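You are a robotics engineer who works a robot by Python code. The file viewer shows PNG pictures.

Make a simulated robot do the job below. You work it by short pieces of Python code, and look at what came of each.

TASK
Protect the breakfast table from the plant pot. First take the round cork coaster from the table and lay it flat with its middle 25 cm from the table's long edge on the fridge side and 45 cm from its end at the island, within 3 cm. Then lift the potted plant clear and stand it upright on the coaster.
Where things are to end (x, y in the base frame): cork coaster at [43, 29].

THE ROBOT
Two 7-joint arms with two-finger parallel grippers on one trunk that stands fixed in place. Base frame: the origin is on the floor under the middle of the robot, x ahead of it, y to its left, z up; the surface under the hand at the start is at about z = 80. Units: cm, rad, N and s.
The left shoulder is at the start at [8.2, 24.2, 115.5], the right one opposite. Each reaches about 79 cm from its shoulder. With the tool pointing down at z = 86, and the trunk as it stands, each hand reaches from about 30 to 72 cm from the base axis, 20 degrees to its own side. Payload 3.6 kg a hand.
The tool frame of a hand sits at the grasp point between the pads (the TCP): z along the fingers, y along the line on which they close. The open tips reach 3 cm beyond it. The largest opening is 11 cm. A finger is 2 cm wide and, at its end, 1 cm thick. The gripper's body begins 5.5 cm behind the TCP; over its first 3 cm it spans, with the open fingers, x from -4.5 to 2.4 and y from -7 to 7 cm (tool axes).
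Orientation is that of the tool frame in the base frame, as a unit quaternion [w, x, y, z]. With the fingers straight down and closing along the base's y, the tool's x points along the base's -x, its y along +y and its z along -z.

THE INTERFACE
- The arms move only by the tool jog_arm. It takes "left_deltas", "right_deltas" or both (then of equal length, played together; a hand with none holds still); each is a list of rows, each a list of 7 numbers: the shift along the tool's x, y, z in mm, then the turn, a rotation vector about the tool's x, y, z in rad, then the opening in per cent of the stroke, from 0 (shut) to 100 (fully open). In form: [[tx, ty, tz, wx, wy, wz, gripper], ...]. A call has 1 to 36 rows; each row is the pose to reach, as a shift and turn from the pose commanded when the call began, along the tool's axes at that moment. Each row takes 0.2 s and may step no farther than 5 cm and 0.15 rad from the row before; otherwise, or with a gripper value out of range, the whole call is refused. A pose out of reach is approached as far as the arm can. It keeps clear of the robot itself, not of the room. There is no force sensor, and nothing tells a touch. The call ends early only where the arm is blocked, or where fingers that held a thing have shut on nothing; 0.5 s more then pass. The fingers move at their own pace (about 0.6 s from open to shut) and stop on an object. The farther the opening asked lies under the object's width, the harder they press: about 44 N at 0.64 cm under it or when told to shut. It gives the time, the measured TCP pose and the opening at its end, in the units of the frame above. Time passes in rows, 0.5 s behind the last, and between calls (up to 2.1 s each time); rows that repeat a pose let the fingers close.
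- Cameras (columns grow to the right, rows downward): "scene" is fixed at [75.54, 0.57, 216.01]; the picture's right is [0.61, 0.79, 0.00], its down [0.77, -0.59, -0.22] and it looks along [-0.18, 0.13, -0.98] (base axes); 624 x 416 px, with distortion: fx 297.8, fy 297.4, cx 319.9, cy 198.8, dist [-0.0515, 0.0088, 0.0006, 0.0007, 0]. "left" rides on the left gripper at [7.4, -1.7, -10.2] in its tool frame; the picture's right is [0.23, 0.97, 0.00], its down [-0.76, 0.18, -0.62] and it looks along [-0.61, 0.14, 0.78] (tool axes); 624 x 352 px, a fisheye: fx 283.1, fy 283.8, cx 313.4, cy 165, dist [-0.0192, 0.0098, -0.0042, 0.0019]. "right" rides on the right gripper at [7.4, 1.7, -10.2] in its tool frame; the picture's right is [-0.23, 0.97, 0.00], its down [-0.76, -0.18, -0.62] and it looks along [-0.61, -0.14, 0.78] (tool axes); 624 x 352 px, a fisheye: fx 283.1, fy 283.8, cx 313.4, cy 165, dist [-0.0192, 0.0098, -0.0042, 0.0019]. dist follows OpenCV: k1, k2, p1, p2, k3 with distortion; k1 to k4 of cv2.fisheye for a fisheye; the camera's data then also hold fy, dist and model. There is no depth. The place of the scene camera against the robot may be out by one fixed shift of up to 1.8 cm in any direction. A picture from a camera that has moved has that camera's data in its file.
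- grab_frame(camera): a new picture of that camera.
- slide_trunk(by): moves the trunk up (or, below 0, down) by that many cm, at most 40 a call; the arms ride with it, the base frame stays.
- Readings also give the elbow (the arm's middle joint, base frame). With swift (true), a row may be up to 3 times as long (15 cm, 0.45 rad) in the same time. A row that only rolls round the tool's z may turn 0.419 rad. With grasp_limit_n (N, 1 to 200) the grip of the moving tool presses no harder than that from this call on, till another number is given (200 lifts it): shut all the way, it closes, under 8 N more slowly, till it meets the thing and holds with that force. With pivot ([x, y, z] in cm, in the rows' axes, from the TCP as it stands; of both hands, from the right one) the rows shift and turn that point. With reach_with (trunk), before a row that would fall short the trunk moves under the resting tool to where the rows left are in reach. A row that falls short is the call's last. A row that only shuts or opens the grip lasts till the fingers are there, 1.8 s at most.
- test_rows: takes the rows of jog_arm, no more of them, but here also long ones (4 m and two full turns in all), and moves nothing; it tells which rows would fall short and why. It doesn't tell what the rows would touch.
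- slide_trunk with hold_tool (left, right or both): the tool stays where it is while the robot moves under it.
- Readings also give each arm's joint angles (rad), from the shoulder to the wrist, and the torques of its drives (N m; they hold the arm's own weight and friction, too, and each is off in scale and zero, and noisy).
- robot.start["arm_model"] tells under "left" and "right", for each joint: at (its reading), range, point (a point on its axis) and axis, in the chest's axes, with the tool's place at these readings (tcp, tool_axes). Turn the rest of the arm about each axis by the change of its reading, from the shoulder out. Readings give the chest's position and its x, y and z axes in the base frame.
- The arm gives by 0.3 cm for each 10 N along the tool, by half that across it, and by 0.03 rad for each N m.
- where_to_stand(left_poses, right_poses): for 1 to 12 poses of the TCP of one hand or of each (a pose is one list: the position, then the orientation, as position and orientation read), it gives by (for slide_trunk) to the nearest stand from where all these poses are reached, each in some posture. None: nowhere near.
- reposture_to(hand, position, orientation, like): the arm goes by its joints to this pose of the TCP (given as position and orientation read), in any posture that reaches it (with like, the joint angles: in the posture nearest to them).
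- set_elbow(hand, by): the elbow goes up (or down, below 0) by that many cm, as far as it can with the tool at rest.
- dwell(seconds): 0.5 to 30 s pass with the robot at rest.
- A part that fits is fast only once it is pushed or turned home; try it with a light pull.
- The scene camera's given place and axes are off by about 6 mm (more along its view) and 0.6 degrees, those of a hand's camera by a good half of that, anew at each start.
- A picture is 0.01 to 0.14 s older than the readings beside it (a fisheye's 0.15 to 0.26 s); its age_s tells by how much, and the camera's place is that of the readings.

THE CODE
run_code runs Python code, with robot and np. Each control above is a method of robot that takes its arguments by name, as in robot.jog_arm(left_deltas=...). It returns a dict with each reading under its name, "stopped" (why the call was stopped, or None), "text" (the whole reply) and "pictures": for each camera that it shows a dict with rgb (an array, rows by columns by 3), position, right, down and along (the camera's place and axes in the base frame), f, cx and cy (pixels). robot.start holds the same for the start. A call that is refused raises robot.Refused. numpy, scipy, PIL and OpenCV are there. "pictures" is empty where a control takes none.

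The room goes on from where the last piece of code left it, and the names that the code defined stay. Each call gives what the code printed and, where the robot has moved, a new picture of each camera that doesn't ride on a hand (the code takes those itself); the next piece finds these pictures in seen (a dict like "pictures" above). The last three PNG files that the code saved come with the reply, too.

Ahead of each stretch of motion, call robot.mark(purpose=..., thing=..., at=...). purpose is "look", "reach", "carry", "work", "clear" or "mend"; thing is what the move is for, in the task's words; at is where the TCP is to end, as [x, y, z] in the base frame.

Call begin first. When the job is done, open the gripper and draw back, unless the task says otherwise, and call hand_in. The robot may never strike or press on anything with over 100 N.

Request:
begin()

```text
The code runs in /workdir/runs/start0.
t: 0.0
left_position: [33.59, 46.03, 107.03]
left_orientation: [0.0, 0.0, 1.0, 0.0]
left_gripper_width: 11.01
left_joint angles: [-0.408, 1.457, 1.025, 2.098, 2.822, -2.651, 1.581]
left_joint torques: [5.28, 9.41, 6.13, -0.54, 0.07, -0.03, 0.01]
left_elbow: [8.62, 55.67, 113.49]
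right_position: [41.08, 1.67, 104.51]
right_orientation: [-0.001, -0.001, 1.0, 0.001]
right_gripper_width: 11.0
right_joint angles: [1.976, 0.187, -1.559, 1.768, -1.962, 1.925, -2.182]
right_joint torques: [16.12, -0.04, 7.17, -0.22, 0.17, 0.13, 0.11]
right_elbow: [38.56, -26.9, 122.78]
trunk travel left (down, up): [-27.2, 49.1]
chest position: [6.3, 0.09, 115.88]
chest axes: [[0.9847, -0.0002, -0.1745], [0.0002, 1.0, -0.0002], [0.1745, 0.0002, 0.9847]]
at 0 s; pictures: scene
```

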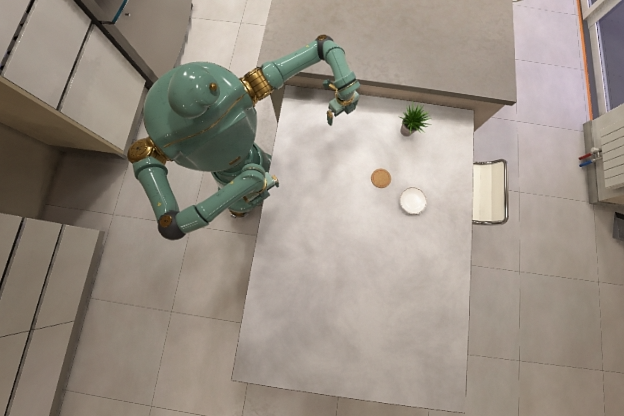

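```python
import cv2, json
from PIL import Image
print({k:(v if k not in('pictures','text') else '...') for k,v in robot.start.items()})
P={}
for c in ['scene','left','right']:
    r=robot.grab_frame(camera=c)
    P[c]=r['pictures'][c]
    print(c,{k:v for k,v in P[c].items() if k!='rgb'})
Image.fromarray(P['scene']['rgb']).resize((1872,1248),Image.LANCZOS).save('s.png')
Image.fromarray(P['left']['rgb']).resize((1248,704),Image.LANCZOS).save('l.png')
Image.fromarray(P['right']['rgb']).resize((1248,704),Image.LANCZOS).save('r.png')
```

```text
{'stopped': None, 'text': '...', 't': 0.0, 'left_position': [33.59, 46.03, 107.03], 'left_orientation': [0.0, 0.0, 1.0, 0.0], 'left_gripper_width': 11.01, 'left_joint angles': [-0.408, 1.457, 1.025, 2.098, 2.822, -2.651, 1.581], 'left_joint torques': [5.28, 9.41, 6.13, -0.54, 0.07, -0.03, 0.01], 'left_elbow': [8.62, 55.67, 113.49], 'right_position': [41.08, 1.67, 104.51], 'right_orientation': [-0.001, -0.001, 1.0, 0.001], 'right_gripper_width': 11.0, 'right_joint angles': [1.976, 0.187, -1.559, 1.768, -1.962, 1.925, -2.182], 'right_joint torques': [16.12, -0.04, 7.17, -0.22, 0.17, 0.13, 0.11], 'right_elbow': [38.56, -26.9, 122.78], 'trunk travel left (down, up)': [-27.2, 49.1], 'chest position': [6.3, 0.09, 115.88], 'chest axes': [[0.9847, -0.0002, -0.1745], [0.0002, 1.0, -0.0002], [0.1745, 0.0002, 0.9847]], 'pictures': '...', 'arm_model': {'left': {'at': [-0.40806, 1.45805, 1.02381, 2.09754, 2.82202, -2.65185, 1.58179], 'range': [[-1.15192, 2.96706], [-0.40143, 2.56563], [-2.56563, 2.56563], [0.03491, 2.51327], [-2.86234, 2.86234], [-2.86234, 2.86234], [-3.00197, 3.00197]], 'point': [[1.94, 17.34, 0.02], [1.94, 24.15, 0.02], [1.52, 33.45, -0.94], [2.92, 55.43, -1.52], [10.69, 54.23, 4.1], [24.91, 46.07, 14.81], [25.88, 46.08, 9.4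]], 'axis': [[0.0, -1.0, -0.0002], [0.9181, 0.0001, -0.3965], [0.0446, -0.9937, 0.103], [0.5792, -0.0583, -0.8131], [-0.7261, 0.4166, -0.547], [-0.9401, 0.0095, 0.3407], [-0.1752, -0.0005, 0.9845]], 'slides': [False, False, False, False, False, False, False], 'tcp': [28.24, 46.08, -3.89], 'tool_axes': [[-0.9845, 0.0003, -0.1752], [0.0002, 1.0, 0.0005], [0.1752, 0.0005, -0.9845]]}, 'right': {'at': [1.97536, 0.18745, -1.55788, 1.76767, -1.96175, 1.92527, -2.18131], 'range': [[-1.15192, 2.96706], [-0.40143, 2.56563], [-2.56563, 2.56563], [0.03491, 2.51327], [-2.86234, 2.86234], [-2.86234, 2.86234], [-3.00197, 3.00197]], 'point': [[1.94, -17.39, 0.02], [1.94, -24.2, 0.01], [10.39, -25.94, 3.64], [30.6, -27.15, 12.34], [33.15, -17.91, 13.57], [32.88, 1.67, 13.73], [33.84, 1.68, 8.31]], 'axis': [[0.0, -1.0, -0.0002], [0.394, 0.0002, -0.9191], [0.903, -0.1865, 0.3871], [-0.3962, -0.0129, 0.9181], [-0.0137, 0.9999, 0.0081], [-0.6111, 0.4969, -0.6162], [0.1745, 0.0003, -0.9847]], 'slides': [False, False, False, False, False, False, False], 'tcp': [36.2, 1.68, -4.98], 'tool_axes': [[-0.9847, 0.0005, -0.1745], [0.0004, 1.0, 0.0003], [0.1745, 0.0003, -0.9847]]}}}
scene {'position': array([ 75.54,   0.57, 216.01]), 'right': array([0.6079, 0.794 , 0.    ]), 'down': array([ 0.7744, -0.5928, -0.2211]), 'along': array([-0.1756,  0.1344, -0.9753]), 'f': 297.8, 'cx': 319.9, 'cy': 198.8, 'fy': 297.4, 'dist': array([-0.0515,  0.0088,  0.0006,  0.0007,  0.    ]), 'model': 'radial', 'age_s': 0.117}
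left {'position': array([ 26.14,  44.5 , 117.09]), 'right': array([-2.270e-01,  9.739e-01, -6.000e-04]), 'down': array([0.7615, 0.1779, 0.6234]), 'along': array([ 0.6071,  0.141 , -0.7819]), 'f': 283.1, 'cx': 313.4, 'cy': 165.0, 'fy': 283.8, 'dist': array([-0.0192,  0.0098, -0.0042,  0.0019]), 'model': 'fisheye', 'age_s': 0.237}
right {'position': array([ 33.75,   3.61, 114.83]), 'right': array([ 2.292e-01,  9.734e-01, -2.000e-04]), 'down': array([ 0.7611, -0.1791,  0.6235]), 'along': array([ 0.6068, -0.1431, -0.7819]), 'f': 283.1, 'cx': 313.4, 'cy': 165.0, 'fy': 283.8, 'dist': array([-0.0192,  0.0098, -0.0042,  0.0019]), 'model': 'fisheye', 'age_s': 0.207}
at 0 s; pictures: s.png, l.png, r.png
```

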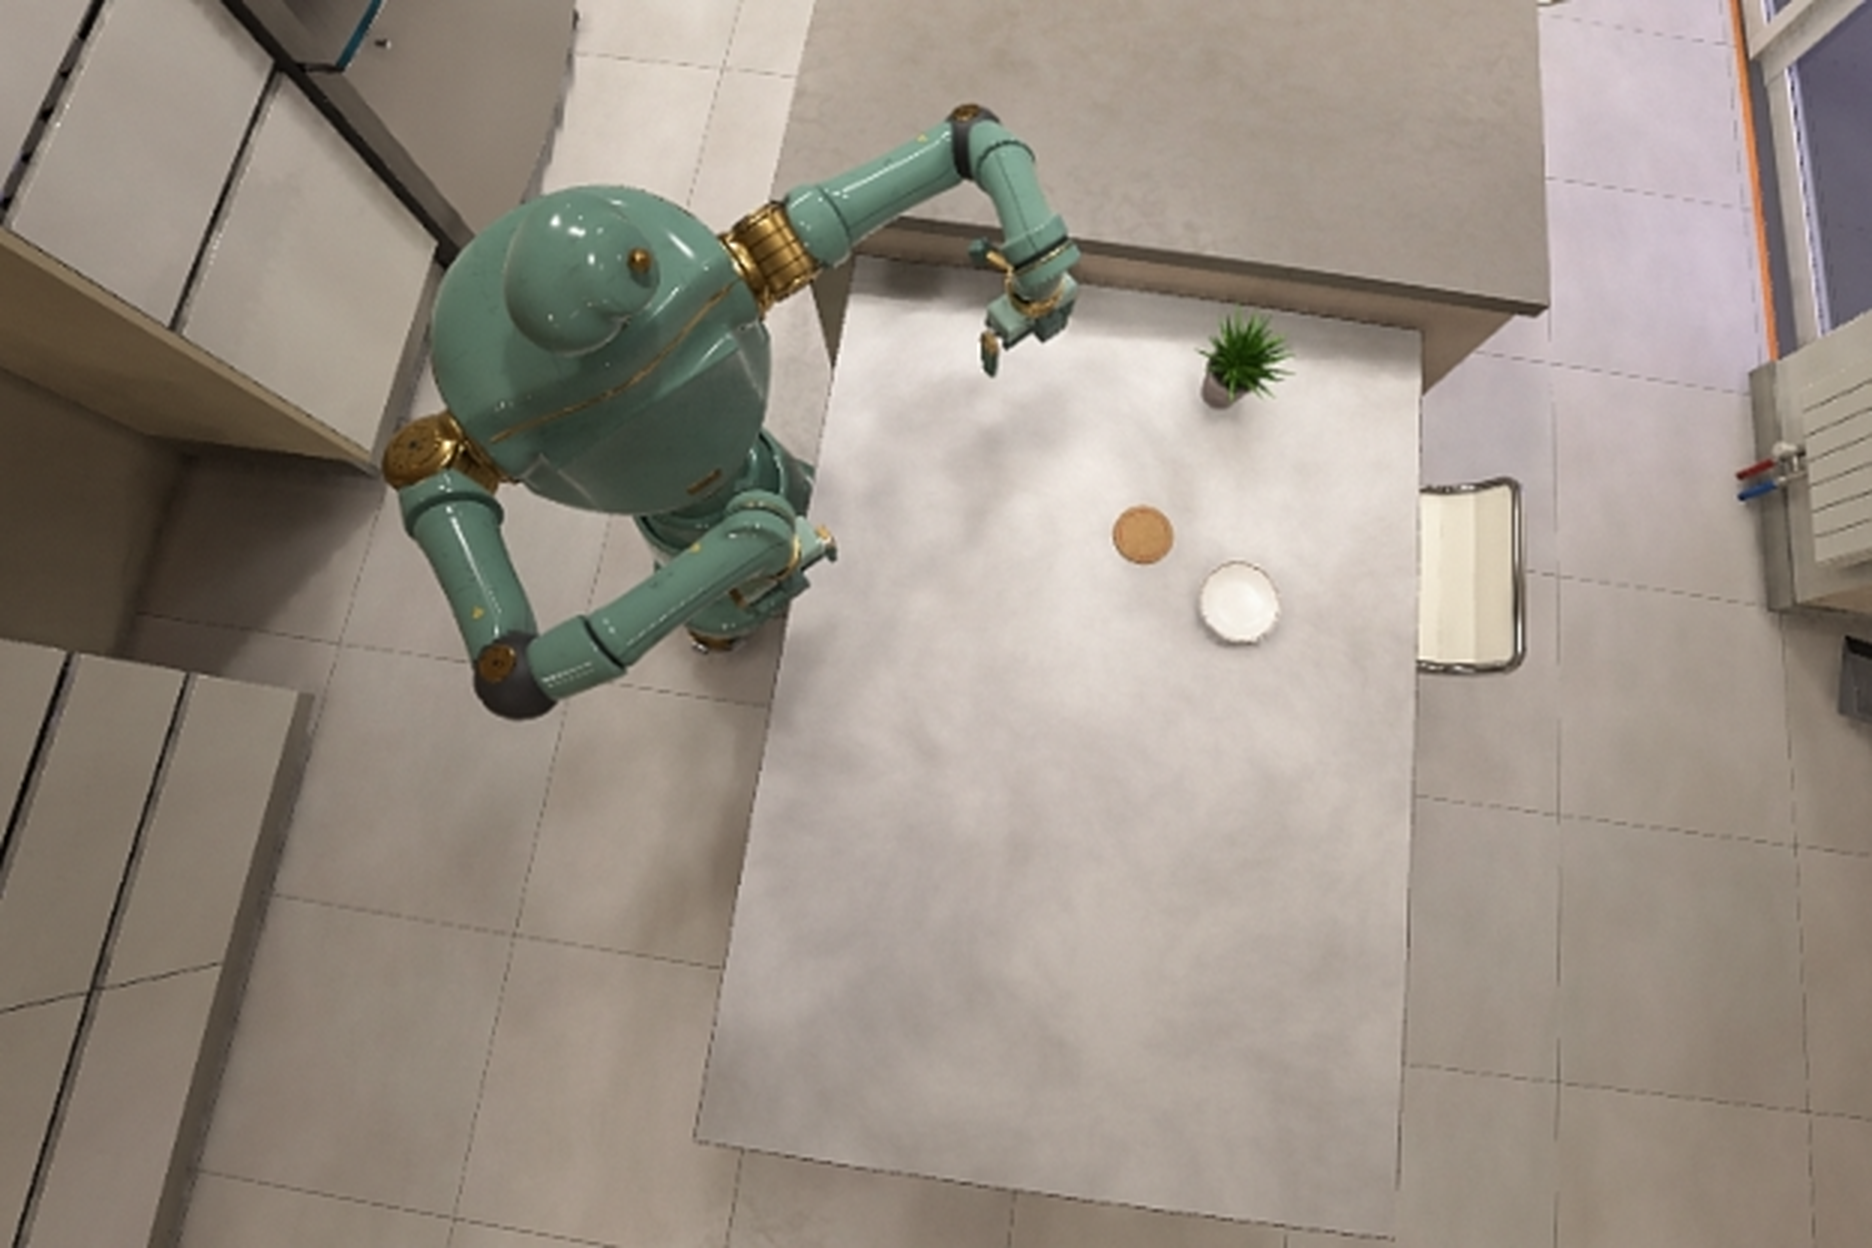

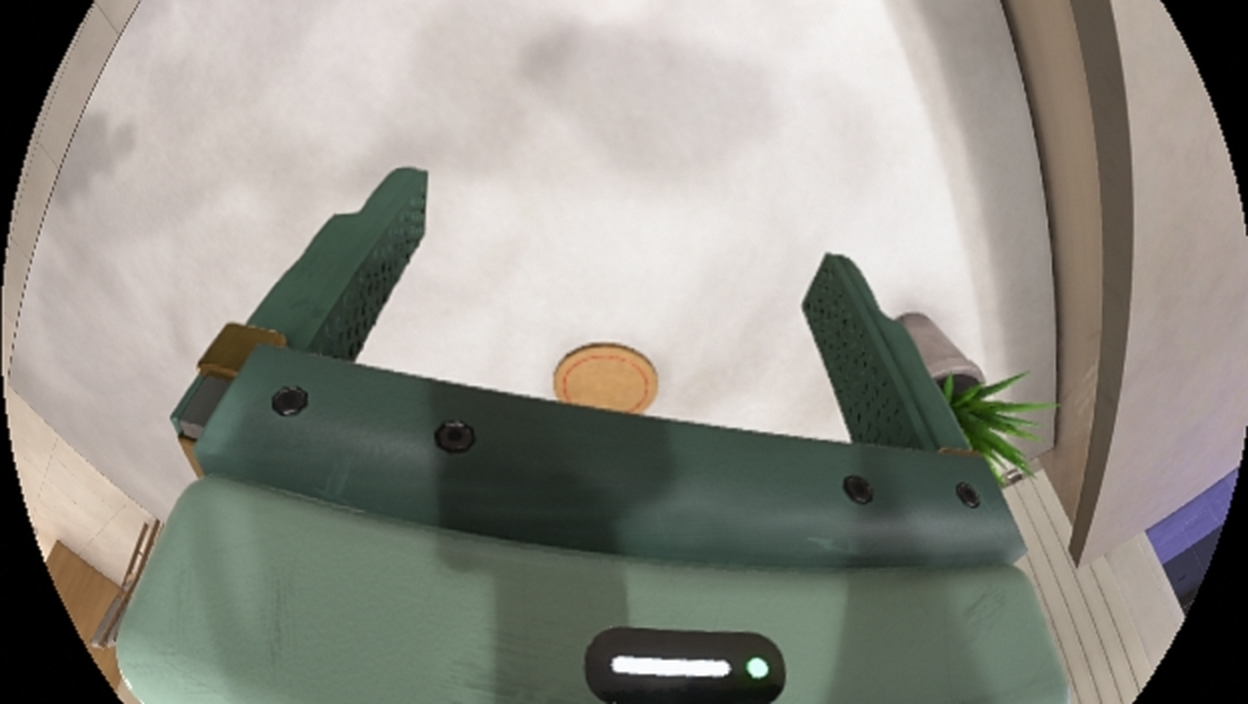

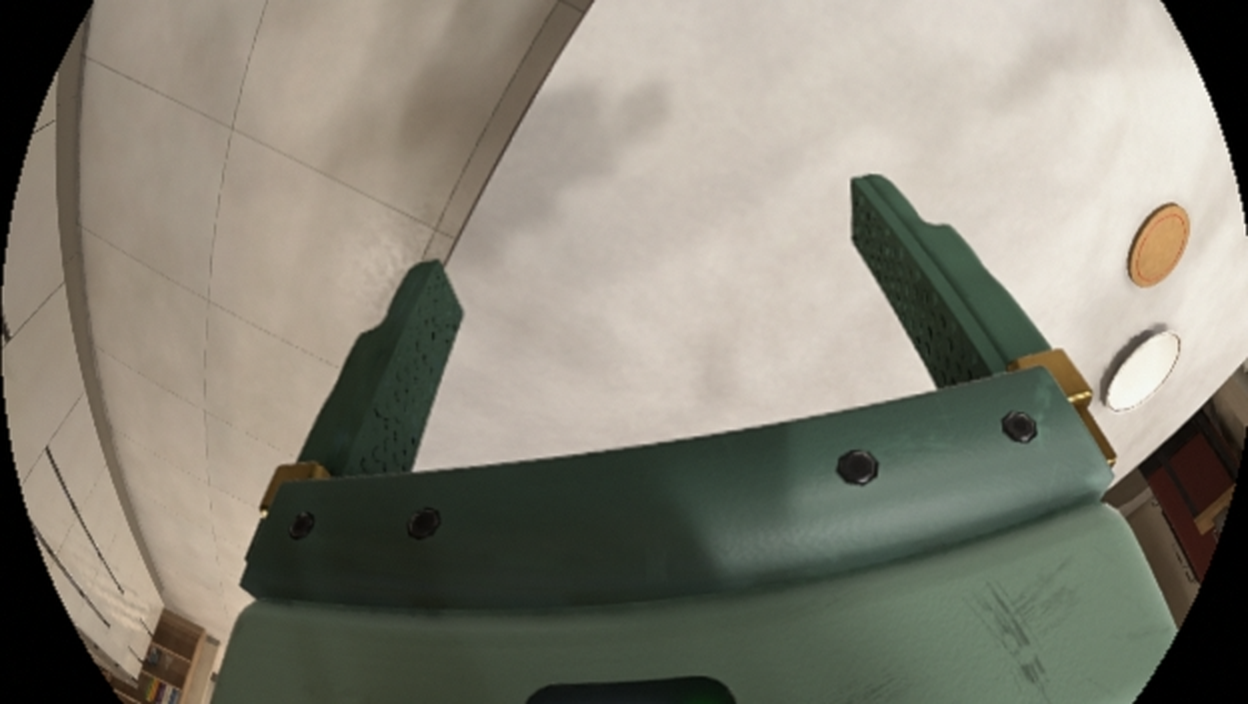

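```python
from scipy.spatial.transform import Rotation as Rot
from scipy.optimize import least_squares
def Kof(p): return np.array([[p['f'],0,p['cx']],[0,p['fy'],p['cy']],[0,0,1.]])
def Rof(p): return np.array([p['right'],p['down'],p['along']]).T
def ray(p,uv):
    uv=np.array(uv,float).reshape(-1,1,2)
    if p['model']=='fisheye': n=cv2.fisheye.undistortPoints(uv,Kof(p),np.array(p['dist']))
    else: n=cv2.undistortPoints(uv,Kof(p),np.array(p['dist']))
    n=n.reshape(-1,2); d=np.c_[n,np.ones(len(n))]@Rof(p).T
    return d/np.linalg.norm(d,axis=1)[:,None]
def onz(p,uv,z):
    d=ray(p,uv); o=np.array(p['position'])
    return o+d*((z-o[2])/d[:,2])[:,None]
def proj(p,X):
    X=np.array(X,float).reshape(-1,3); c=(X-p['position'])@Rof(p)
    if p['model']=='fisheye':
        r=np.hypot(c[:,0],c[:,1]); th=np.arctan2(r,c[:,2]); k=p['dist']
        td=th*(1+k[0]*th**2+k[1]*th**4+k[2]*th**6+k[3]*th**8)
        return np.c_[p['f']*td*c[:,0]/r+p['cx'],p['fy']*td*c[:,1]/r+p['cy']]
    return cv2.projectPoints(c,np.zeros(3),np.zeros(3),Kof(p),np.array(p['dist']))[0].reshape(-1,2)
def tri(obs):
    A=np.zeros((3,3));b=np.zeros(3)
    for p,uv in obs:
        d=ray(p,uv)[0];M=np.eye(3)-np.outer(d,d);A+=M;b+=M@p['position']
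    X=np.linalg.solve(A,b)
    return X,[np.round(proj(p,X)[0]-uv,1) for p,uv in obs]
def crop(p,x0,y0,x1,y1,s,name,pts=None,grid=True):
    im=Image.fromarray(p['rgb']).crop((x0,y0,x1,y1)).resize(((x1-x0)*s,(y1-y0)*s),Image.BICUBIC)
    a=np.array(im)
    if grid:
        for x in range((x0+9)//10*10,x1,10):
            X=int((x-x0+.5)*s);cv2.line(a,(X,0),(X,8),(255,0,0),1);cv2.putText(a,str(x),(X-12,22),0,.4,(255,0,0),1)
        for y in range((y0+9)//10*10,y1,10):
            Y=int((y-y0+.5)*s);cv2.line(a,(0,Y),(8,Y),(255,0,0),1);cv2.putText(a,str(y),(10,Y+4),0,.4,(255,0,0),1)
    if pts is not None:
        for u,v in pts:
            if np.isfinite(u) and abs(u)<5000 and abs(v)<5000: cv2.circle(a,(int((u-x0+.5)*s),int((v-y0+.5)*s)),1,(0,0,255),-1)
    Image.fromarray(a).save(name)
crop(P['scene'],360,90,450,225,9,'s.png')
crop(P['left'],430,140,550,260,9,'l.png')
crop(P['right'],530,85,620,220,9,'r.png')
print(tri([(P['scene'],(380.6,178)),(P['left'],(302.5,190)),(P['right'],(579,122))]))
print(tri([(P['left'],(302.5,190)),(P['right'],(579,122))]))
for z in (75,78,80):
    C=onz(P['scene'],np.array([(856,254),(1421,330),(1394,1240),(694,1139)])/3-.33,z);print(z,C.round(1),np.linalg.norm(C-np.roll(C,1,0),axis=1))
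```

```text
(array([60.67992093, 49.46879792, 80.87393255]), [array([ 2.1, -1.5]), array([-5.9,  1.1]), array([-1.7, -3.3])])
(array([61.34790266, 50.61158494, 80.3525943 ]), [array([-0.3,  2.7]), array([-0.7, -2.4])])
75 [[-11.4  43.5  75. ]
 [ 61.  114.2  75. ]
 [162.9  11.8  75. ]
 [ 90.6 -59.8  75. ]] [145.1828158  101.21790096 144.43471934 101.7340991 ]
78 [[ -9.5  42.6  78. ]
 [ 61.3 111.8  78. ]
 [161.1  11.6  78. ]
 [ 90.3 -58.5  78. ]] [142.09403878  99.06448133 141.36185814  99.5696973 ]
80 [[ -8.3  42.   80. ]
 [ 61.6 110.2  80. ]
 [159.8  11.4  80. ]
 [ 90.1 -57.6  80. ]] [140.0348541   97.62886824 139.313284    98.12676277]
at 0 s; pictures: s.png, l.png, r.png
```

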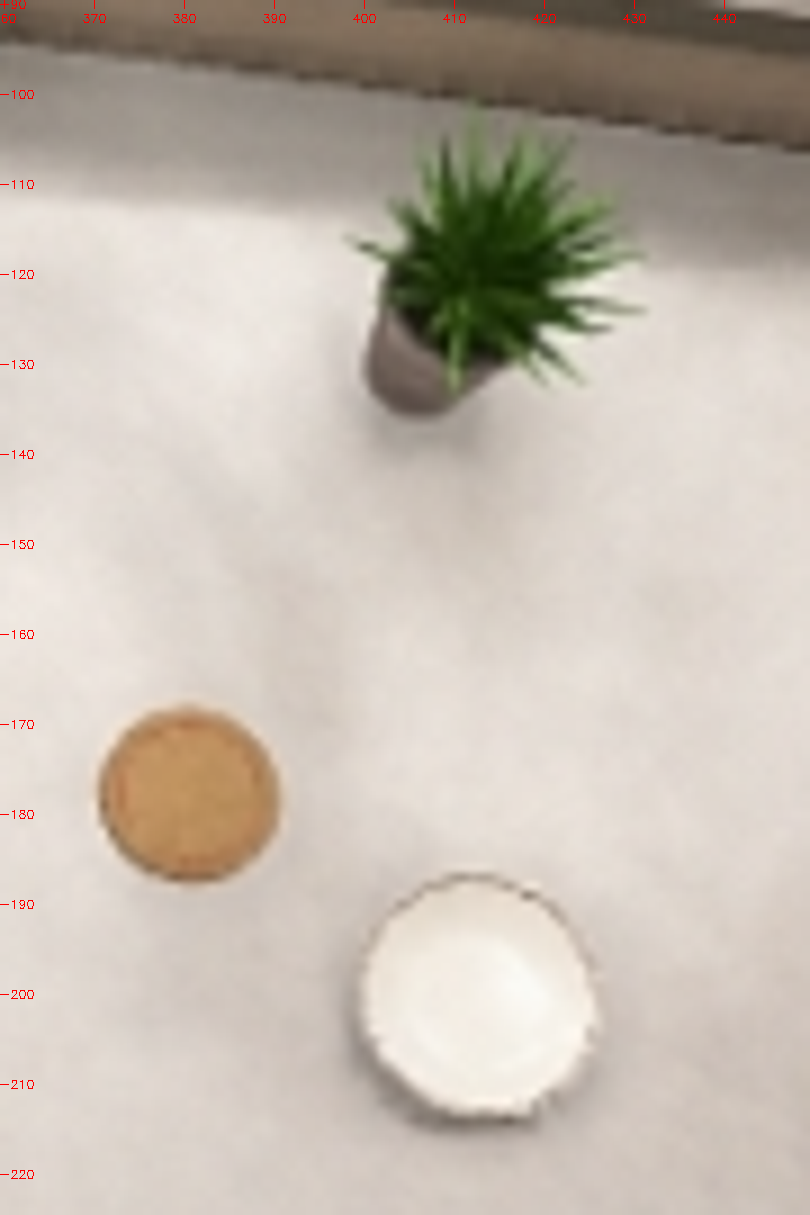

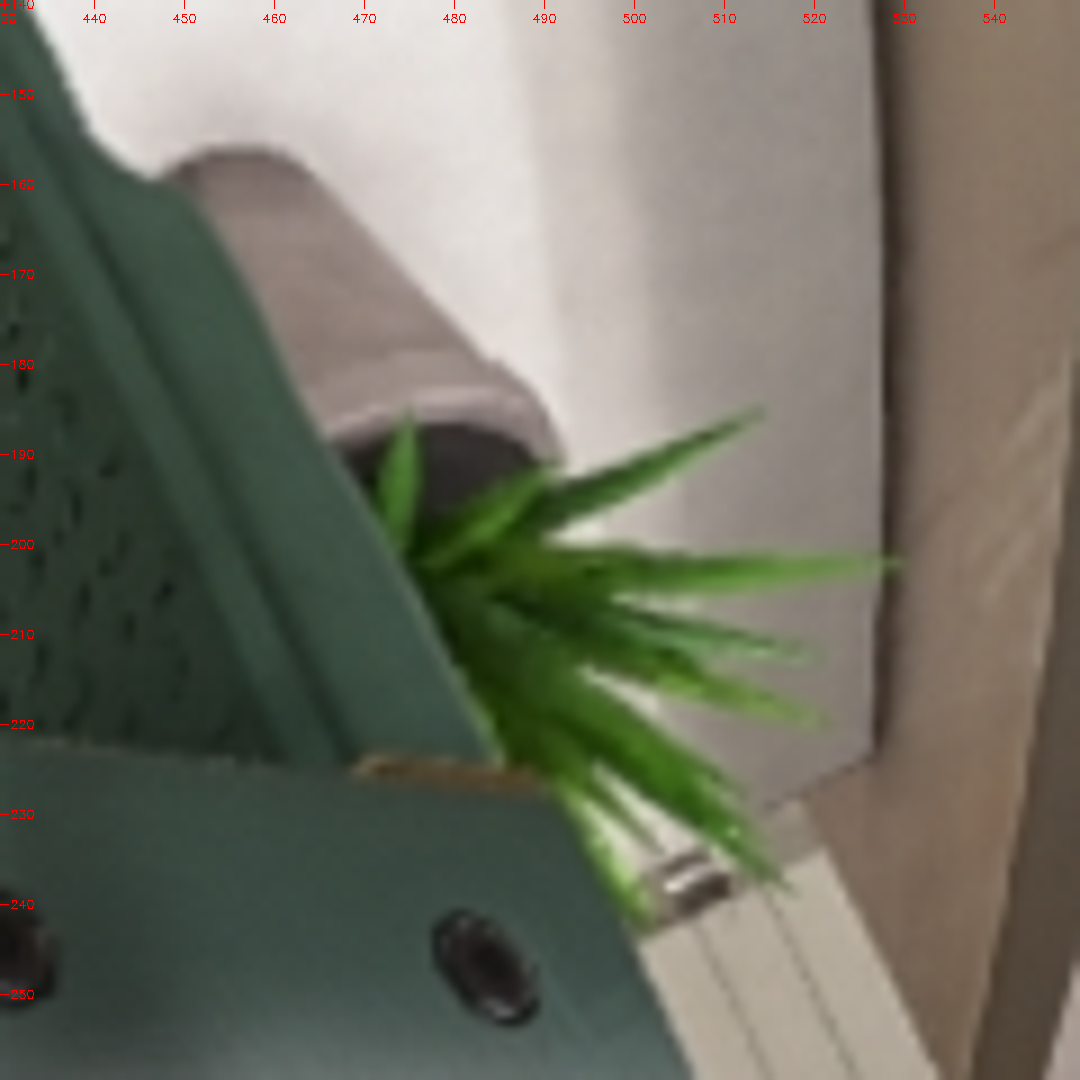

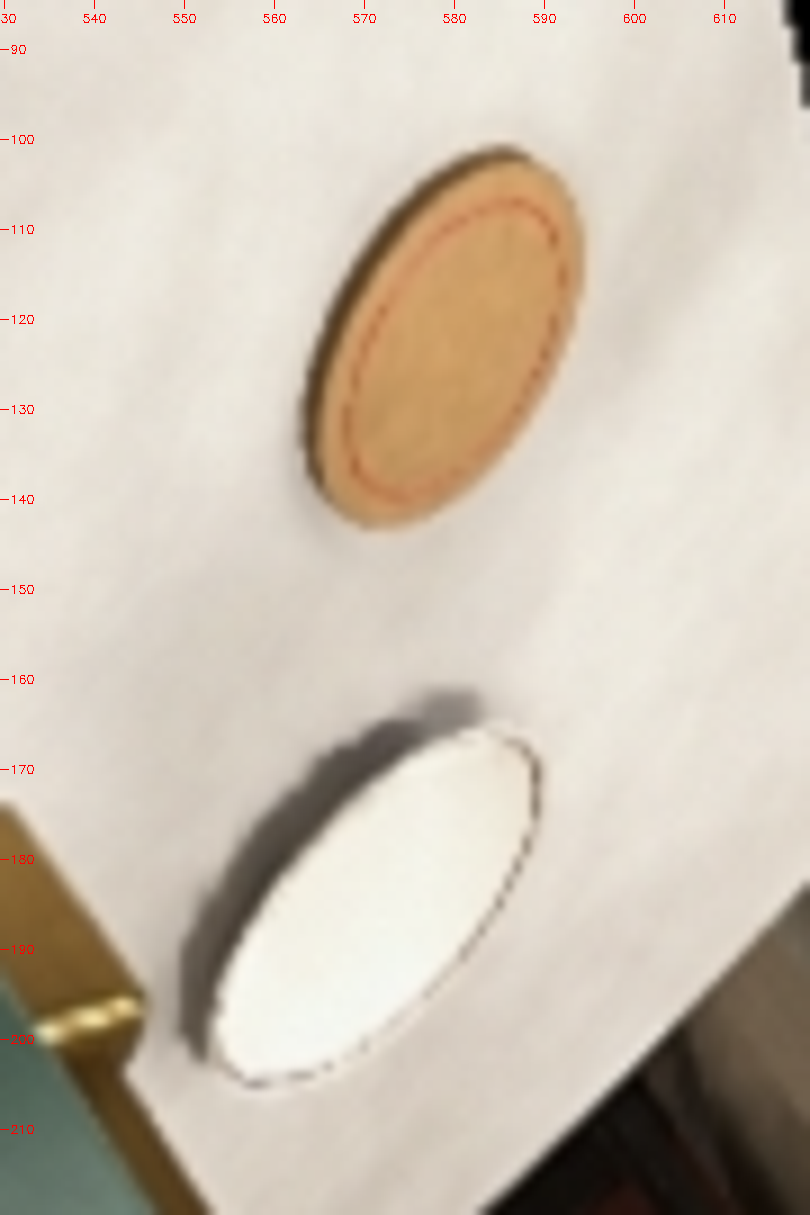

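```python
def cork_contour(p,box,s=6,thr=None):
    x0,y0,x1,y1=box
    a=cv2.resize(p['rgb'][y0:y1,x0:x1].astype(np.float32),None,fx=s,fy=s,interpolation=cv2.INTER_CUBIC)
    d=a[...,0]-a[...,2]
    if thr is None: thr=(np.percentile(d,95)+np.percentile(d,20))/2
    m=(d>thr).astype(np.uint8)
    c=max(cv2.findContours(m,cv2.RETR_EXTERNAL,cv2.CHAIN_APPROX_NONE)[0],key=cv2.contourArea)[:,0,:]
    return (c+.5)/s-.5+[x0,y0]
def fitcirc(X):
    c=X[:,:2].mean(0)
    r=least_squares(lambda q:np.linalg.norm(X[:,:2]-q[:2],axis=1)-q[2],[*c,4.5],loss='cauchy',f_scale=.08)
    return r.x,np.median(abs(r.fun))
for c,box in (('scene',(365,162,396,193)),('left',(268,163,338,215)),('right',(555,95,602,150))):
    ct=cork_contour(P[c],box)
    for z in (80,80.6,81.2):
        print(c,z,fitcirc(onz(P[c],ct,z)))
print('potbase',onz(P['scene'],[(406,130)],80), onz(P['left'],[(455,156),(463,158.5),(448,159)],80))
print('dish',onz(P['scene'],[(413,200)],83))
print('island edge', onz(P['scene'],np.array([(1080,238),(1548,303)])/3,94))
q=[0,0,1,0]
print(robot.where_to_stand(left_poses=[[61.3,50.5,83]+q,[43,29,83]+q])['text'])
crop(P['left'],260,155,350,220,12,'l.png')
```

```text
scene 80 (array([60.45305872, 48.57438621,  4.65104769]), np.float64(0.025513540041598226))
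scene 80.6 (array([60.51962348, 48.36262617,  4.63053204]), np.float64(0.02540072252096026))
scene 81.2 (array([60.58618819, 48.1508661 ,  4.61001634]), np.float64(0.025287906333715693))
left 80 (array([61.5137218 , 50.68286467,  4.74742121]), np.float64(0.054314562168334746))
left 80.6 (array([60.94113341, 50.58281471,  4.67039717]), np.float64(0.05349421209340122))
left 81.2 (array([60.36853221, 50.4827655 ,  4.59336428]), np.float64(0.05255682921842464))
right 80 (array([62.58949237, 52.12353332,  4.94185641]), np.float64(0.04384941141920562))
right 80.6 (array([62.09307621, 51.28763669,  4.85654998]), np.float64(0.04328531516895273))
right 81.2 (array([61.59664954, 50.4517447 ,  4.77124848]), np.float64(0.04224845463902849))
potbase [[49.16480568 74.71666588 80.        ]] [[47.16909879 75.41051729 80.        ]
 [47.25663126 77.42268481 80.        ]
 [48.12520928 74.33322799 80.        ]]
dish [[78.04224132 52.52906164 83.        ]]
island edge [[ 19.44483485  67.06987397  94.        ]
 [ 71.93648734 118.60323814  94.        ]]
by: -20.0
at 0 s; pictures: scene, l.png
```

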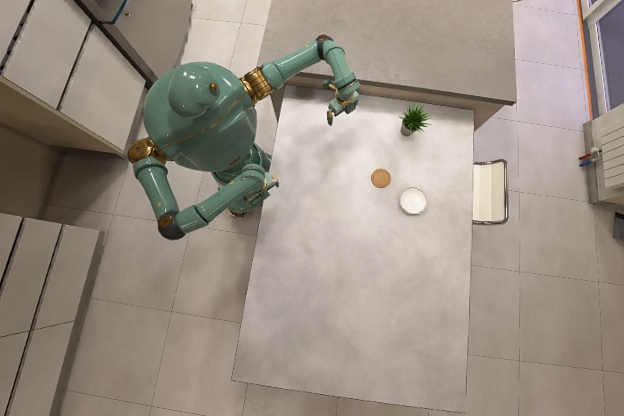

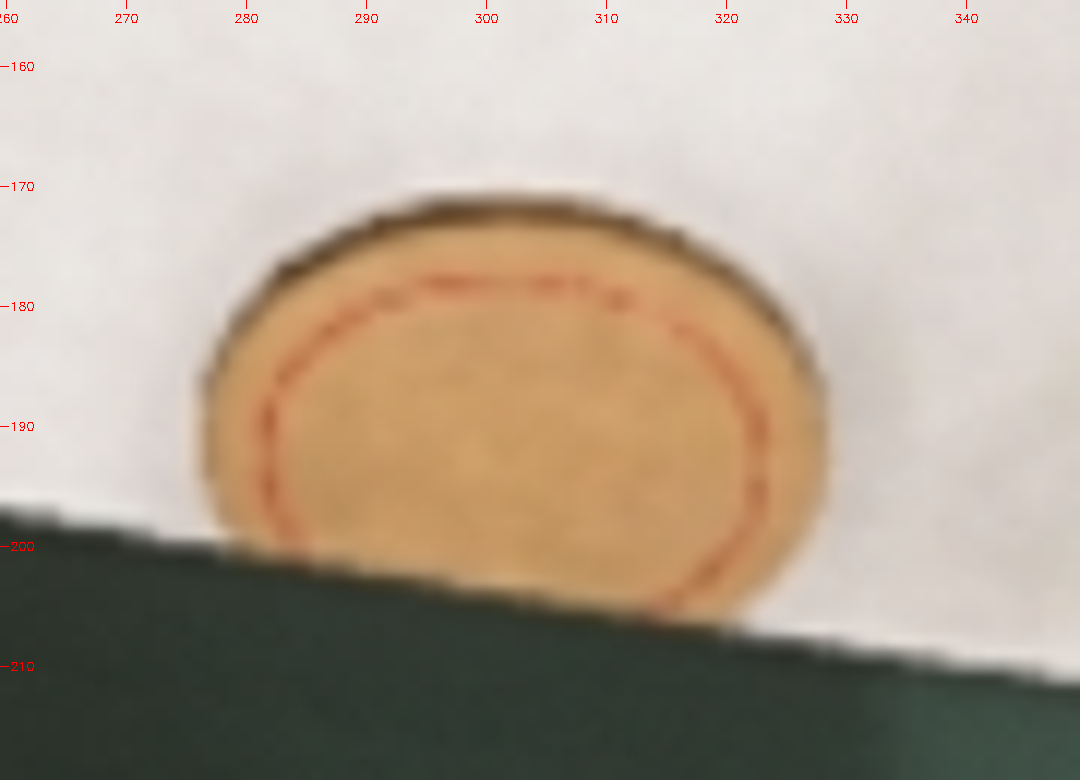

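```python
AM=robot.start['arm_model']['left']
q0=np.array(AM['at']);RG=np.array(AM['range']);PT=np.array(AM['point']);AX=np.array(AM['axis']);AX/=np.linalg.norm(AX,axis=1)[:,None]
def chest(r): return np.array(r['chest position']),np.array(r['chest axes']).T
def fk(q,ch):
    R=np.eye(3);t=np.zeros(3);pts=[]
    for i in range(7):
        pts.append(R@PT[i]+t)
        Ri=Rot.from_rotvec(AX[i]*(q[i]-q0[i])).as_matrix()
        t=R@(PT[i]-Ri@PT[i])+t;R=R@Ri
    p=R@np.array(AM['tcp'])+t;T=R@np.array(AM['tool_axes']).T
    return ch[0]+ch[1]@p,ch[1]@T,np.array(pts)@ch[1].T+ch[0]
ch0=chest(robot.start)
np.set_printoptions(precision=3,suppress=True,linewidth=150)
print(fk(q0,ch0))
def Rq(q): return Rot.from_quat([q[1],q[2],q[3],q[0]])
def qR(R):
    x=R.as_quat();return [float(x[3]),float(x[0]),float(x[1]),float(x[2])]
Rdown=Rq([0,0,1,0])
def ori(yaw,tilt=0,roll=0):
    # heading yaw (deg), tilt of fingers from vertical toward heading, roll about tool z
    return Rot.from_euler('z',yaw,degrees=True)*Rot.from_euler('y',-tilt,degrees=True)*Rdown*Rot.from_euler('z',roll,degrees=True)
def row(p0,R0,p,R,g):
    return [*(R0.inv().apply(np.array(p,float)-p0)*10).tolist(),*(R0.inv()*R).as_rotvec().tolist(),float(g)]
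p0=np.array(robot.start['left_position']);R0=Rq(robot.start['left_orientation'])
for yaw,tilt in ((0,0),(26,0),(26,5),(26,10),(26,15),(26,20)):
    R=ori(yaw,tilt); p=np.array([61,50.5,80.2])-R.apply([0,0,3])
    print(yaw,tilt,robot.test_rows(left_deltas=[row(p0,R0,p+[0,0,8],R,100),row(p0,R0,p,R,100)])['text'])
crop(P['left'],470,0,624,300,4,'l.png')
crop(P['scene'],350,60,530,140,8,'s.png')
```

```text
(array([ 33.438,  46.164, 107.112]), array([[-1.   ,  0.   ,  0.001],
       [ 0.   ,  1.   ,  0.   ],
       [-0.001,  0.   , -1.   ]]), array([[  8.217,  17.43 , 115.558],
       [  8.219,  24.24 , 115.556],
       [  7.639,  33.54 , 114.682],
       [  8.921,  55.519, 113.863],
       [ 17.553,  54.319, 118.041],
       [ 33.422,  46.158, 126.107],
       [ 33.434,  46.167, 120.611]]))
0 0 left hand would fall short: row 1, 2 (row 1: joint 1, 5 at its end (1 is at the shoulder); short by 0.7 cm and 0.0 rad; another posture of the arm reaches the last pose; with reach_with the robot looks for a place from which the rows are in reach)
26 0 left hand would fall short: row 1, 2 (row 1: joint 1, 5 at its end (1 is at the shoulder); short by 0.7 cm and 0.0 rad; another posture of the arm reaches the last pose; with reach_with the robot looks for a place from which the rows are in reach)
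26 5 left hand would fall short: row 2 (row 2: joint 1, 5 at its end (1 is at the shoulder); short by 4.7 cm and 0.0 rad; another posture of the arm reaches the last pose; with reach_with the robot looks for a place from which the rows are in reach)
26 10 left hand would fall short: row 2 (row 2: joint 1, 2, 5 at its end (1 is at the shoulder); short by 1.2 cm and 0.0 rad; another posture of the arm reaches the last pose; with reach_with the robot looks for a place from which the rows are in reach)
26 15 every row is in reach
26 20 every row is in reach
at 0 s; pictures: scene, l.png, s.png
```

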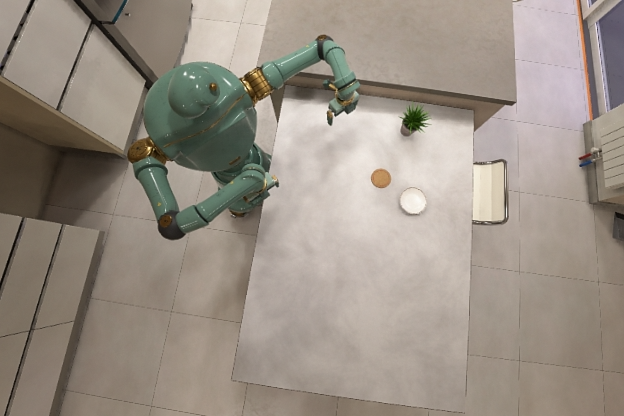

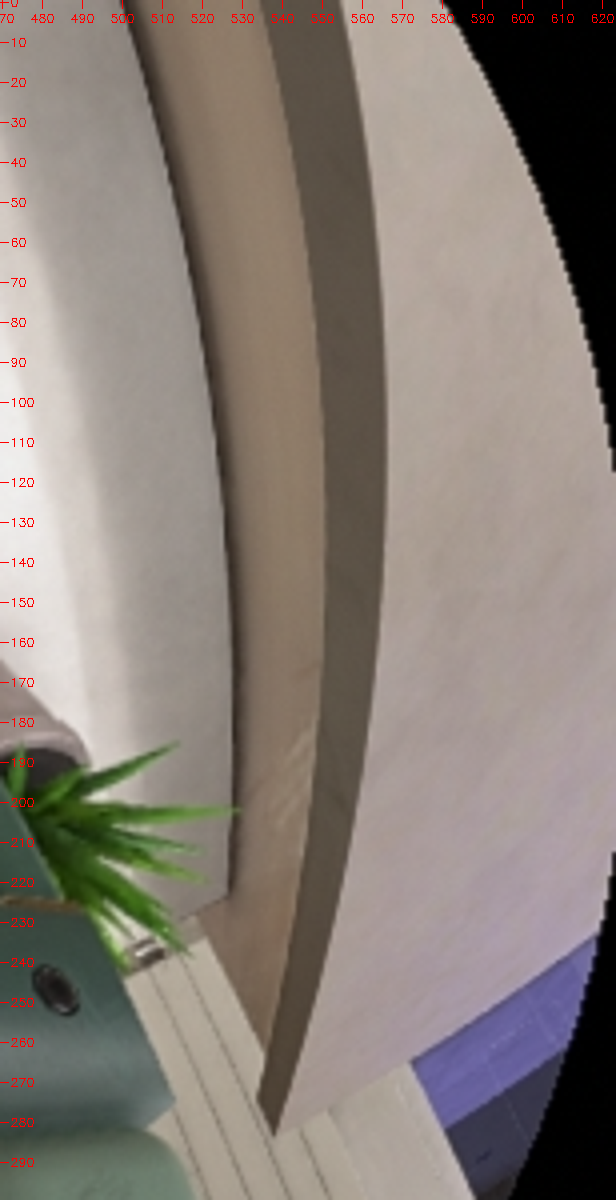

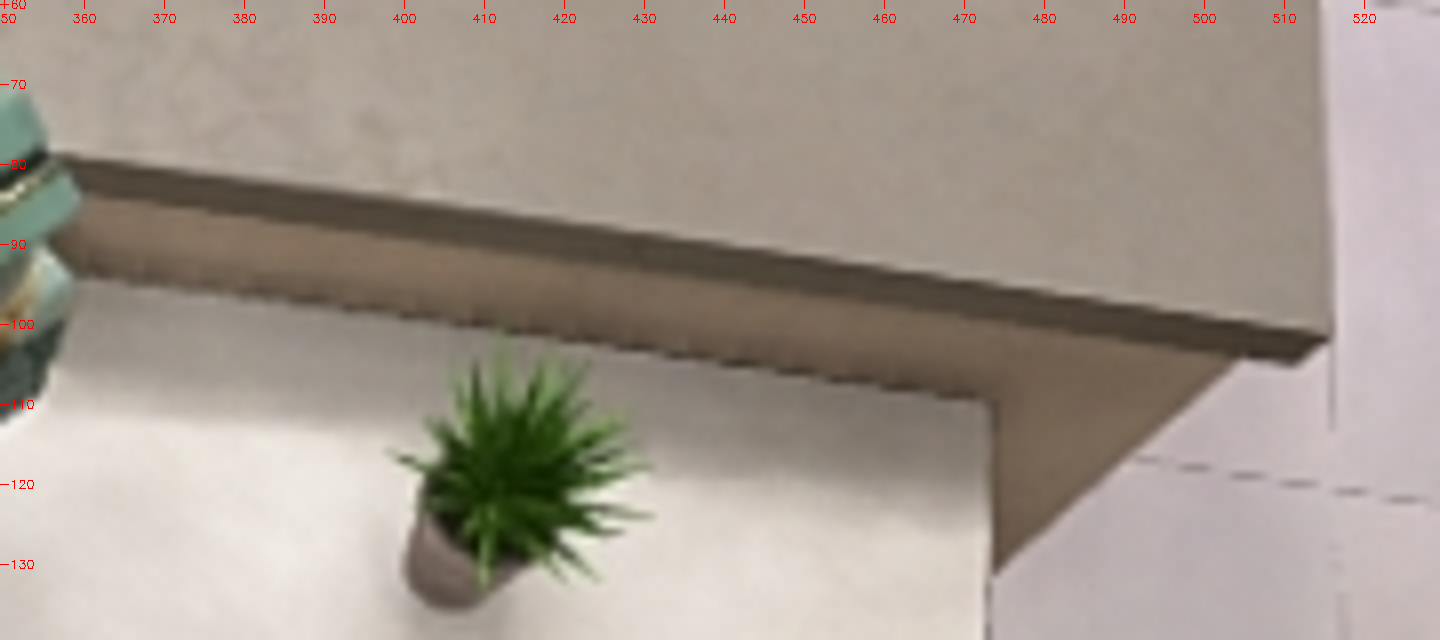

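```python
S=dict(P['scene']);S['position']=P['scene']['position']+np.array([0.6,1.9,0])
print('island corner top',tri([(S,(515.5,101.5)),(P['left'],(538,283))]))
print('island corner bot',tri([(S,(511,105)),(P['left'],(534,274))]))
print('table corner',tri([(S,(473.3,109.7)),(P['left'],(526.5,223.5))]))
U=np.array([.703,-.711,0]);V=np.array([.711,.703,0])
for z in (92,96,100,104):
    print(z,onz(S,[(360,79),(430,87.5)],z)@U,onz(P['left'],[(555,0),(566,110),(560,200)],z)@U)
print('table end',onz(S,[(360,94),(430,103)],80)@U,onz(P['left'],[(500,0),(524,110),(527,200)],80)@U, 'goal',np.array([43,29,0])@U-45, 'pot',np.array([49.5,76.8,0])@U)
print('long edge',onz(P['right'],[(296,0),(223,131)],80)@V,np.array([43,29,0])@V-25)
def circ(c,z,r,n=60):
    a=np.linspace(0,2*np.pi,n);return np.c_[c[0]+r*np.cos(a),c[1]+r*np.sin(a),np.full(n,z)]
c=(49.4,76.8)
X=np.r_[circ(c,80,2.75),circ(c,88,3.9),circ(c,89,3.9)]
crop(P['left'],430,140,550,260,8,'l.png',proj(P['left'],X))
crop(S,390,95,440,145,16,'s.png',proj(S,X))
def ik(p,R,qi,ch,w=1e-3):
    def f(q):
        a,b,_=fk(q,ch)
        return np.r_[a-p,20*(Rot.from_matrix(b).inv()*R).as_rotvec(),w*(q-qi)]
    r=least_squares(f,np.clip(qi,RG[:,0]+.031,RG[:,1]-.031),bounds=(RG[:,0]+.03,RG[:,1]-.03),max_nfev=60)
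    return r.x,np.linalg.norm(r.fun[:6])
rng=np.random.default_rng(0)
for name,p,R in (('coaster',[61,50.5,83.2],ori(26,0)),('coaster5',[61,50.5,83.2],ori(26,6)),('pot',[49.4,76.8,86],ori(50,65,180))):
    print(name)
    for k in range(12):
        q,e=ik(np.array(p),R,rng.uniform(RG[:,0],RG[:,1]),ch0)
        if e<.8: print(q,round(e,2),fk(q,ch0)[2][3])
```

```text
island corner top (array([ 72.293, 121.342,  93.164]), [array([ 0.2, -0.9]), array([-1.2, -0.1])])
island corner bot (array([ 72.197, 121.184,  89.97 ]), [array([ 0.2, -0.8]), array([-1.1, -0.1])])
table corner (array([ 61.914, 112.647,  79.641]), [array([ 0.1, -0.6]), array([-1., -0.])])
92 [-36.549 -36.872] [-36.482 -36.546 -37.136]
96 [-33.7   -34.013] [-32.78  -32.834 -33.33 ]
100 [-30.851 -31.153] [-29.079 -29.122 -29.524]
104 [-28.002 -28.294] [-25.377 -25.41  -25.718]
table end [-36.29  -36.382] [-36.039 -36.343 -36.37 ] goal -35.39 pot -19.806299999999997
long edge [26.424 26.402] 25.959999999999994
coaster
[1.409 0.403 0.54  0.194 2.226 1.727 2.565] 0.12 [ 35.574  37.859 108.62 ]
[ 1.575  0.389  2.423  0.194 -1.884 -1.514  0.359] 0.13 [ 35.577  37.853 108.619]
[ 1.543  0.366  2.026  0.194 -1.452 -1.559  0.354] 0.13 [ 35.576  37.856 108.62 ]
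[ 1.435  0.524 -0.918  0.194 -2.607  1.67   2.718] 0.12 [ 35.576  37.856 108.622]
[ 1.415  0.507 -0.649  0.194  1.299 -1.697  0.582] 0.13 [ 35.576  37.854 108.619]
coaster5
[ 1.23   0.692 -0.768  0.677 -2.715  1.717  2.91 ] 0.0 [ 31.272  42.589 104.894]
[1.597 0.141 1.884 0.678 1.08  1.391 2.365] 0.0 [ 38.251  31.361 110.144]
[ 1.154  0.598 -0.389  0.676  1.207 -1.833  0.786] 0.0 [ 31.642  40.89  103.068]
[ 1.126  0.466  0.029  0.676  0.852 -1.918  0.695] 0.0 [ 32.577  38.321 101.764]
[ 1.73   0.617 -2.536  0.548 -1.018  1.211  2.972] 0.65 [ 34.592  40.929 112.751]
[1.191 0.279 0.6   0.677 2.175 1.9   2.395] 0.0 [ 34.594  34.399 102.028]
[ 1.169  0.624 -0.484  0.676  1.278 -1.806  0.798] 0.0 [ 31.511  41.376 103.486]
[1.779 0.271 2.516 0.678 0.448 1.127 2.574] 0.0 [ 37.887  34.233 114.179]
pot
[ 0.924  0.31   1.297  1.113  0.211 -0.728  2.587] 0.0 [28.437 36.426 94.95 ]
[ 1.785  0.612  2.53   1.112  2.832  0.683 -2.578] 0.36 [ 32.867  43.536 114.131]
[ 0.592  1.296 -0.816  1.113  0.194 -0.62  -1.255] 0.0 [ 14.307  53.686 106.747]
[ 0.884  1.34  -1.244  1.113  0.178 -0.617 -1.075] 0.0 [ 15.33   53.977 108.71 ]
[ 1.099  0.284  1.536  1.113  0.184 -0.73   2.274] 0.0 [31.539 35.769 98.088]
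[ 1.785  0.612  2.53   1.112  2.832  0.683 -2.578] 0.36 [ 32.868  43.536 114.131]
at 0 s; pictures: l.png, s.png
```

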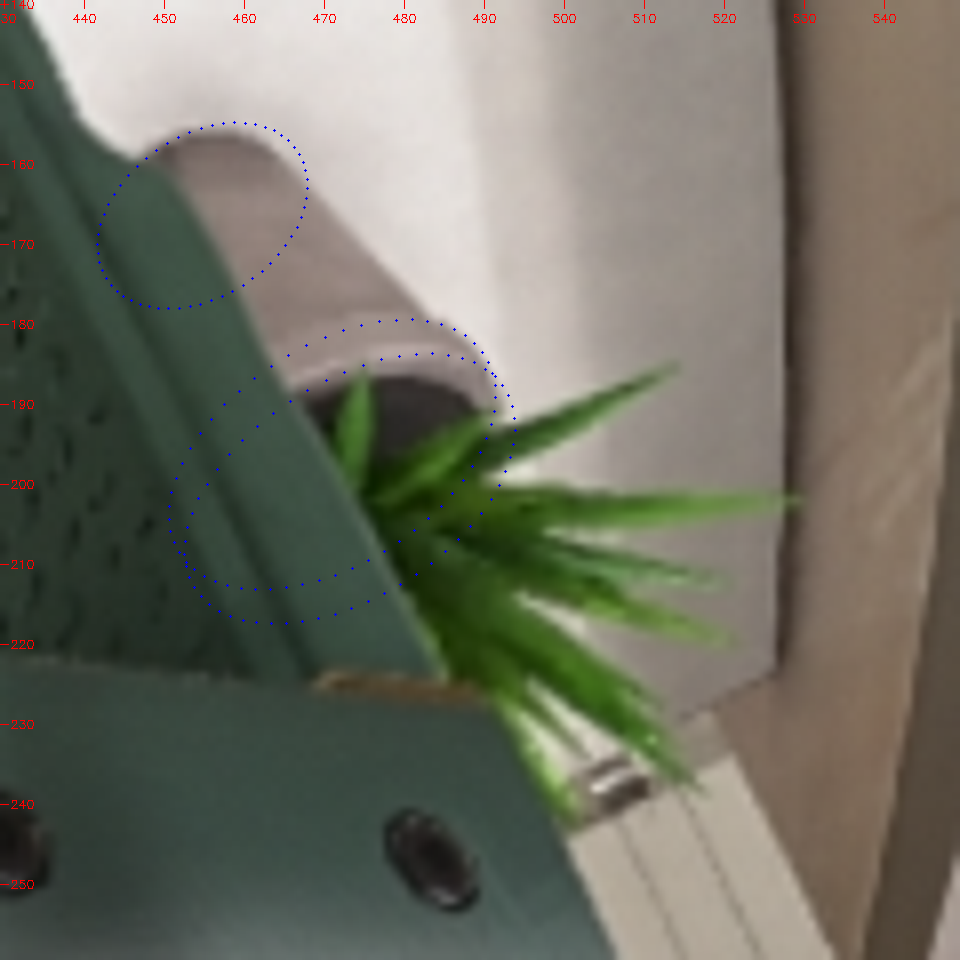

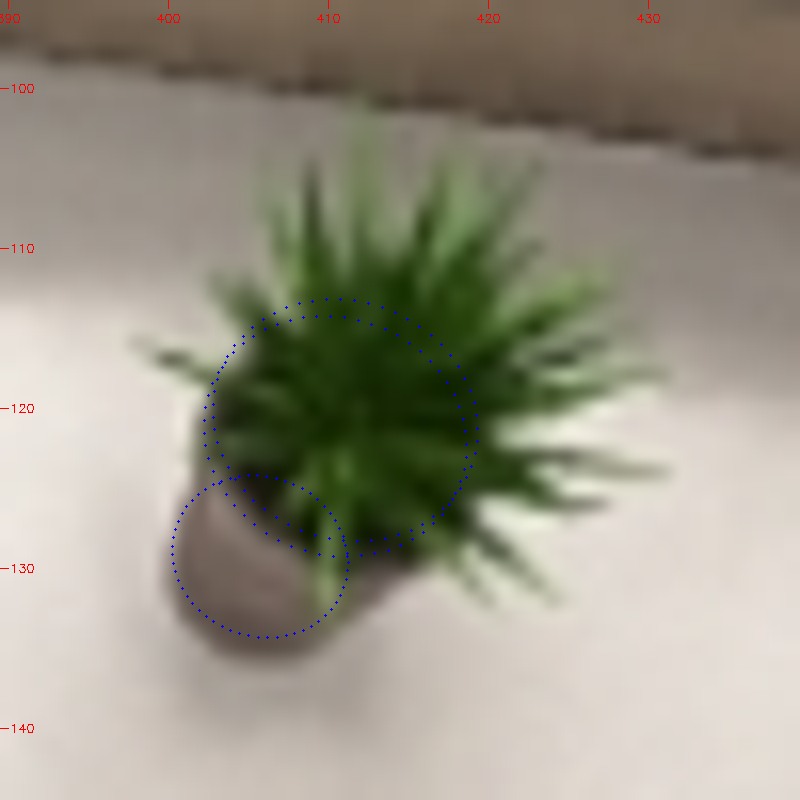

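```python
def totool(p,pos,R):
    t=dict(p);t['position']=R.inv().apply(p['position']-pos)
    for k in('right','down','along'):t[k]=R.inv().apply(p[k])
    return t
LT=totool(P['left'],p0,R0);print(LT['position'])
X=[[x,y,3] for x in np.linspace(-1,1,11) for y in(-5.5,5.5)]+[[x,y,z] for x in(-1,1) for y in(-5.5,5.5) for z in np.arange(-5,3,.25)]
crop(LT,140,70,240,190,9,'a.png',proj(LT,X));crop(LT,385,110,485,230,9,'b.png',proj(LT,X))
Rg=ori(26,5);pg=np.array([61,50.5,80.2])-Rg.apply([0,0,3]);ppre=pg+[0,0,6.5]
for qi in ([1.23,.69,-.77,.68,1.5,-1.8,.8],[1.4,.8,-1.3,.68,2,-1.7,.8]):
    qq,e=ik(ppre,Rg,np.array(qi),ch0);print(qq,e,fk(qq,ch0)[2][3])
    for s in np.linspace(0,1,9):
        a,b,pts=fk(q0+(qq-q0)*s,ch0);print('  ',a,b[:,2],b[:,0],pts[3])
```

```text
[  7.45  -1.53 -10.06]
[ 1.284  0.739 -0.706  0.809  1.572 -1.971  0.979] 3.084055775858264e-06 [ 30.985  43.864 106.698]
   [ 33.438  46.164 107.112] [ 0.001  0.    -1.   ] [-1.     0.    -0.001] [  8.921  55.519 113.863]
   [ 35.293  49.978 104.86 ] [ 0.052 -0.099 -0.994] [-0.981 -0.19  -0.033] [  8.572  55.223 110.904]
   [ 37.428  52.856 101.462] [ 0.096 -0.183 -0.978] [-0.94  -0.339 -0.028] [  9.427  54.582 107.834]
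   [40.161 54.394 97.376] [ 0.121 -0.246 -0.962] [-0.898 -0.44  -0.   ] [ 11.478  53.585 105.068]
   [43.606 54.507 93.275] [ 0.125 -0.281 -0.951] [-0.868 -0.496  0.033] [ 14.581  52.235 103.005]
   [47.648 53.487 89.88 ] [ 0.11  -0.28  -0.954] [-0.855 -0.516  0.052] [ 18.467  50.551 101.975]
   [52.029 51.953 87.816] [ 0.088 -0.231 -0.969] [-0.86  -0.508  0.043] [ 22.774  48.565 102.206]
   [56.479 50.684 87.594] [ 0.072 -0.126 -0.989] [-0.877 -0.481 -0.003] [ 27.087  46.318 103.793]
   [60.765 50.385 89.689] [ 0.078  0.038 -0.996] [-0.895 -0.437 -0.087] [ 30.985  43.864 106.698]
[ 1.47   0.83  -1.233  0.809  1.854 -1.755  0.949] 5.731746983004216e-06 [ 30.693  45.41  110.206]
   [ 33.438  46.164 107.112] [ 0.001  0.    -1.   ] [-1.     0.    -0.001] [  8.921  55.519 113.863]
   [ 35.161  48.595 104.021] [ 0.005 -0.147 -0.989] [-0.985 -0.169  0.02 ] [  8.881  55.243 111.072]
   [ 37.507  49.978 100.076] [ 0.019 -0.273 -0.962] [-0.954 -0.293  0.064] [ 10.019  54.654 108.245]
   [40.559 50.149 95.77 ] [ 0.028 -0.363 -0.932] [-0.921 -0.372  0.117] [ 12.3    53.741 105.822]
   [44.204 49.298 91.704] [ 0.026 -0.406 -0.914] [-0.896 -0.414  0.159] [ 15.536  52.515 104.21 ]
   [48.213 48.014 88.462] [ 0.015 -0.393 -0.919] [-0.884 -0.435  0.171] [ 19.41   51.009 103.726]
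   [52.381 47.194 86.592] [ 0.01  -0.318 -0.948] [-0.884 -0.446  0.14 ] [ 23.516  49.277 104.559]
   [56.608 47.774 86.719] [ 0.027 -0.173 -0.985] [-0.892 -0.449  0.054] [ 27.417  47.386 106.752]
   [60.765 50.385 89.689] [ 0.078  0.038 -0.996] [-0.895 -0.437 -0.087] [ 30.693  45.41  110.206]
at 0 s; pictures: a.png, b.png
```

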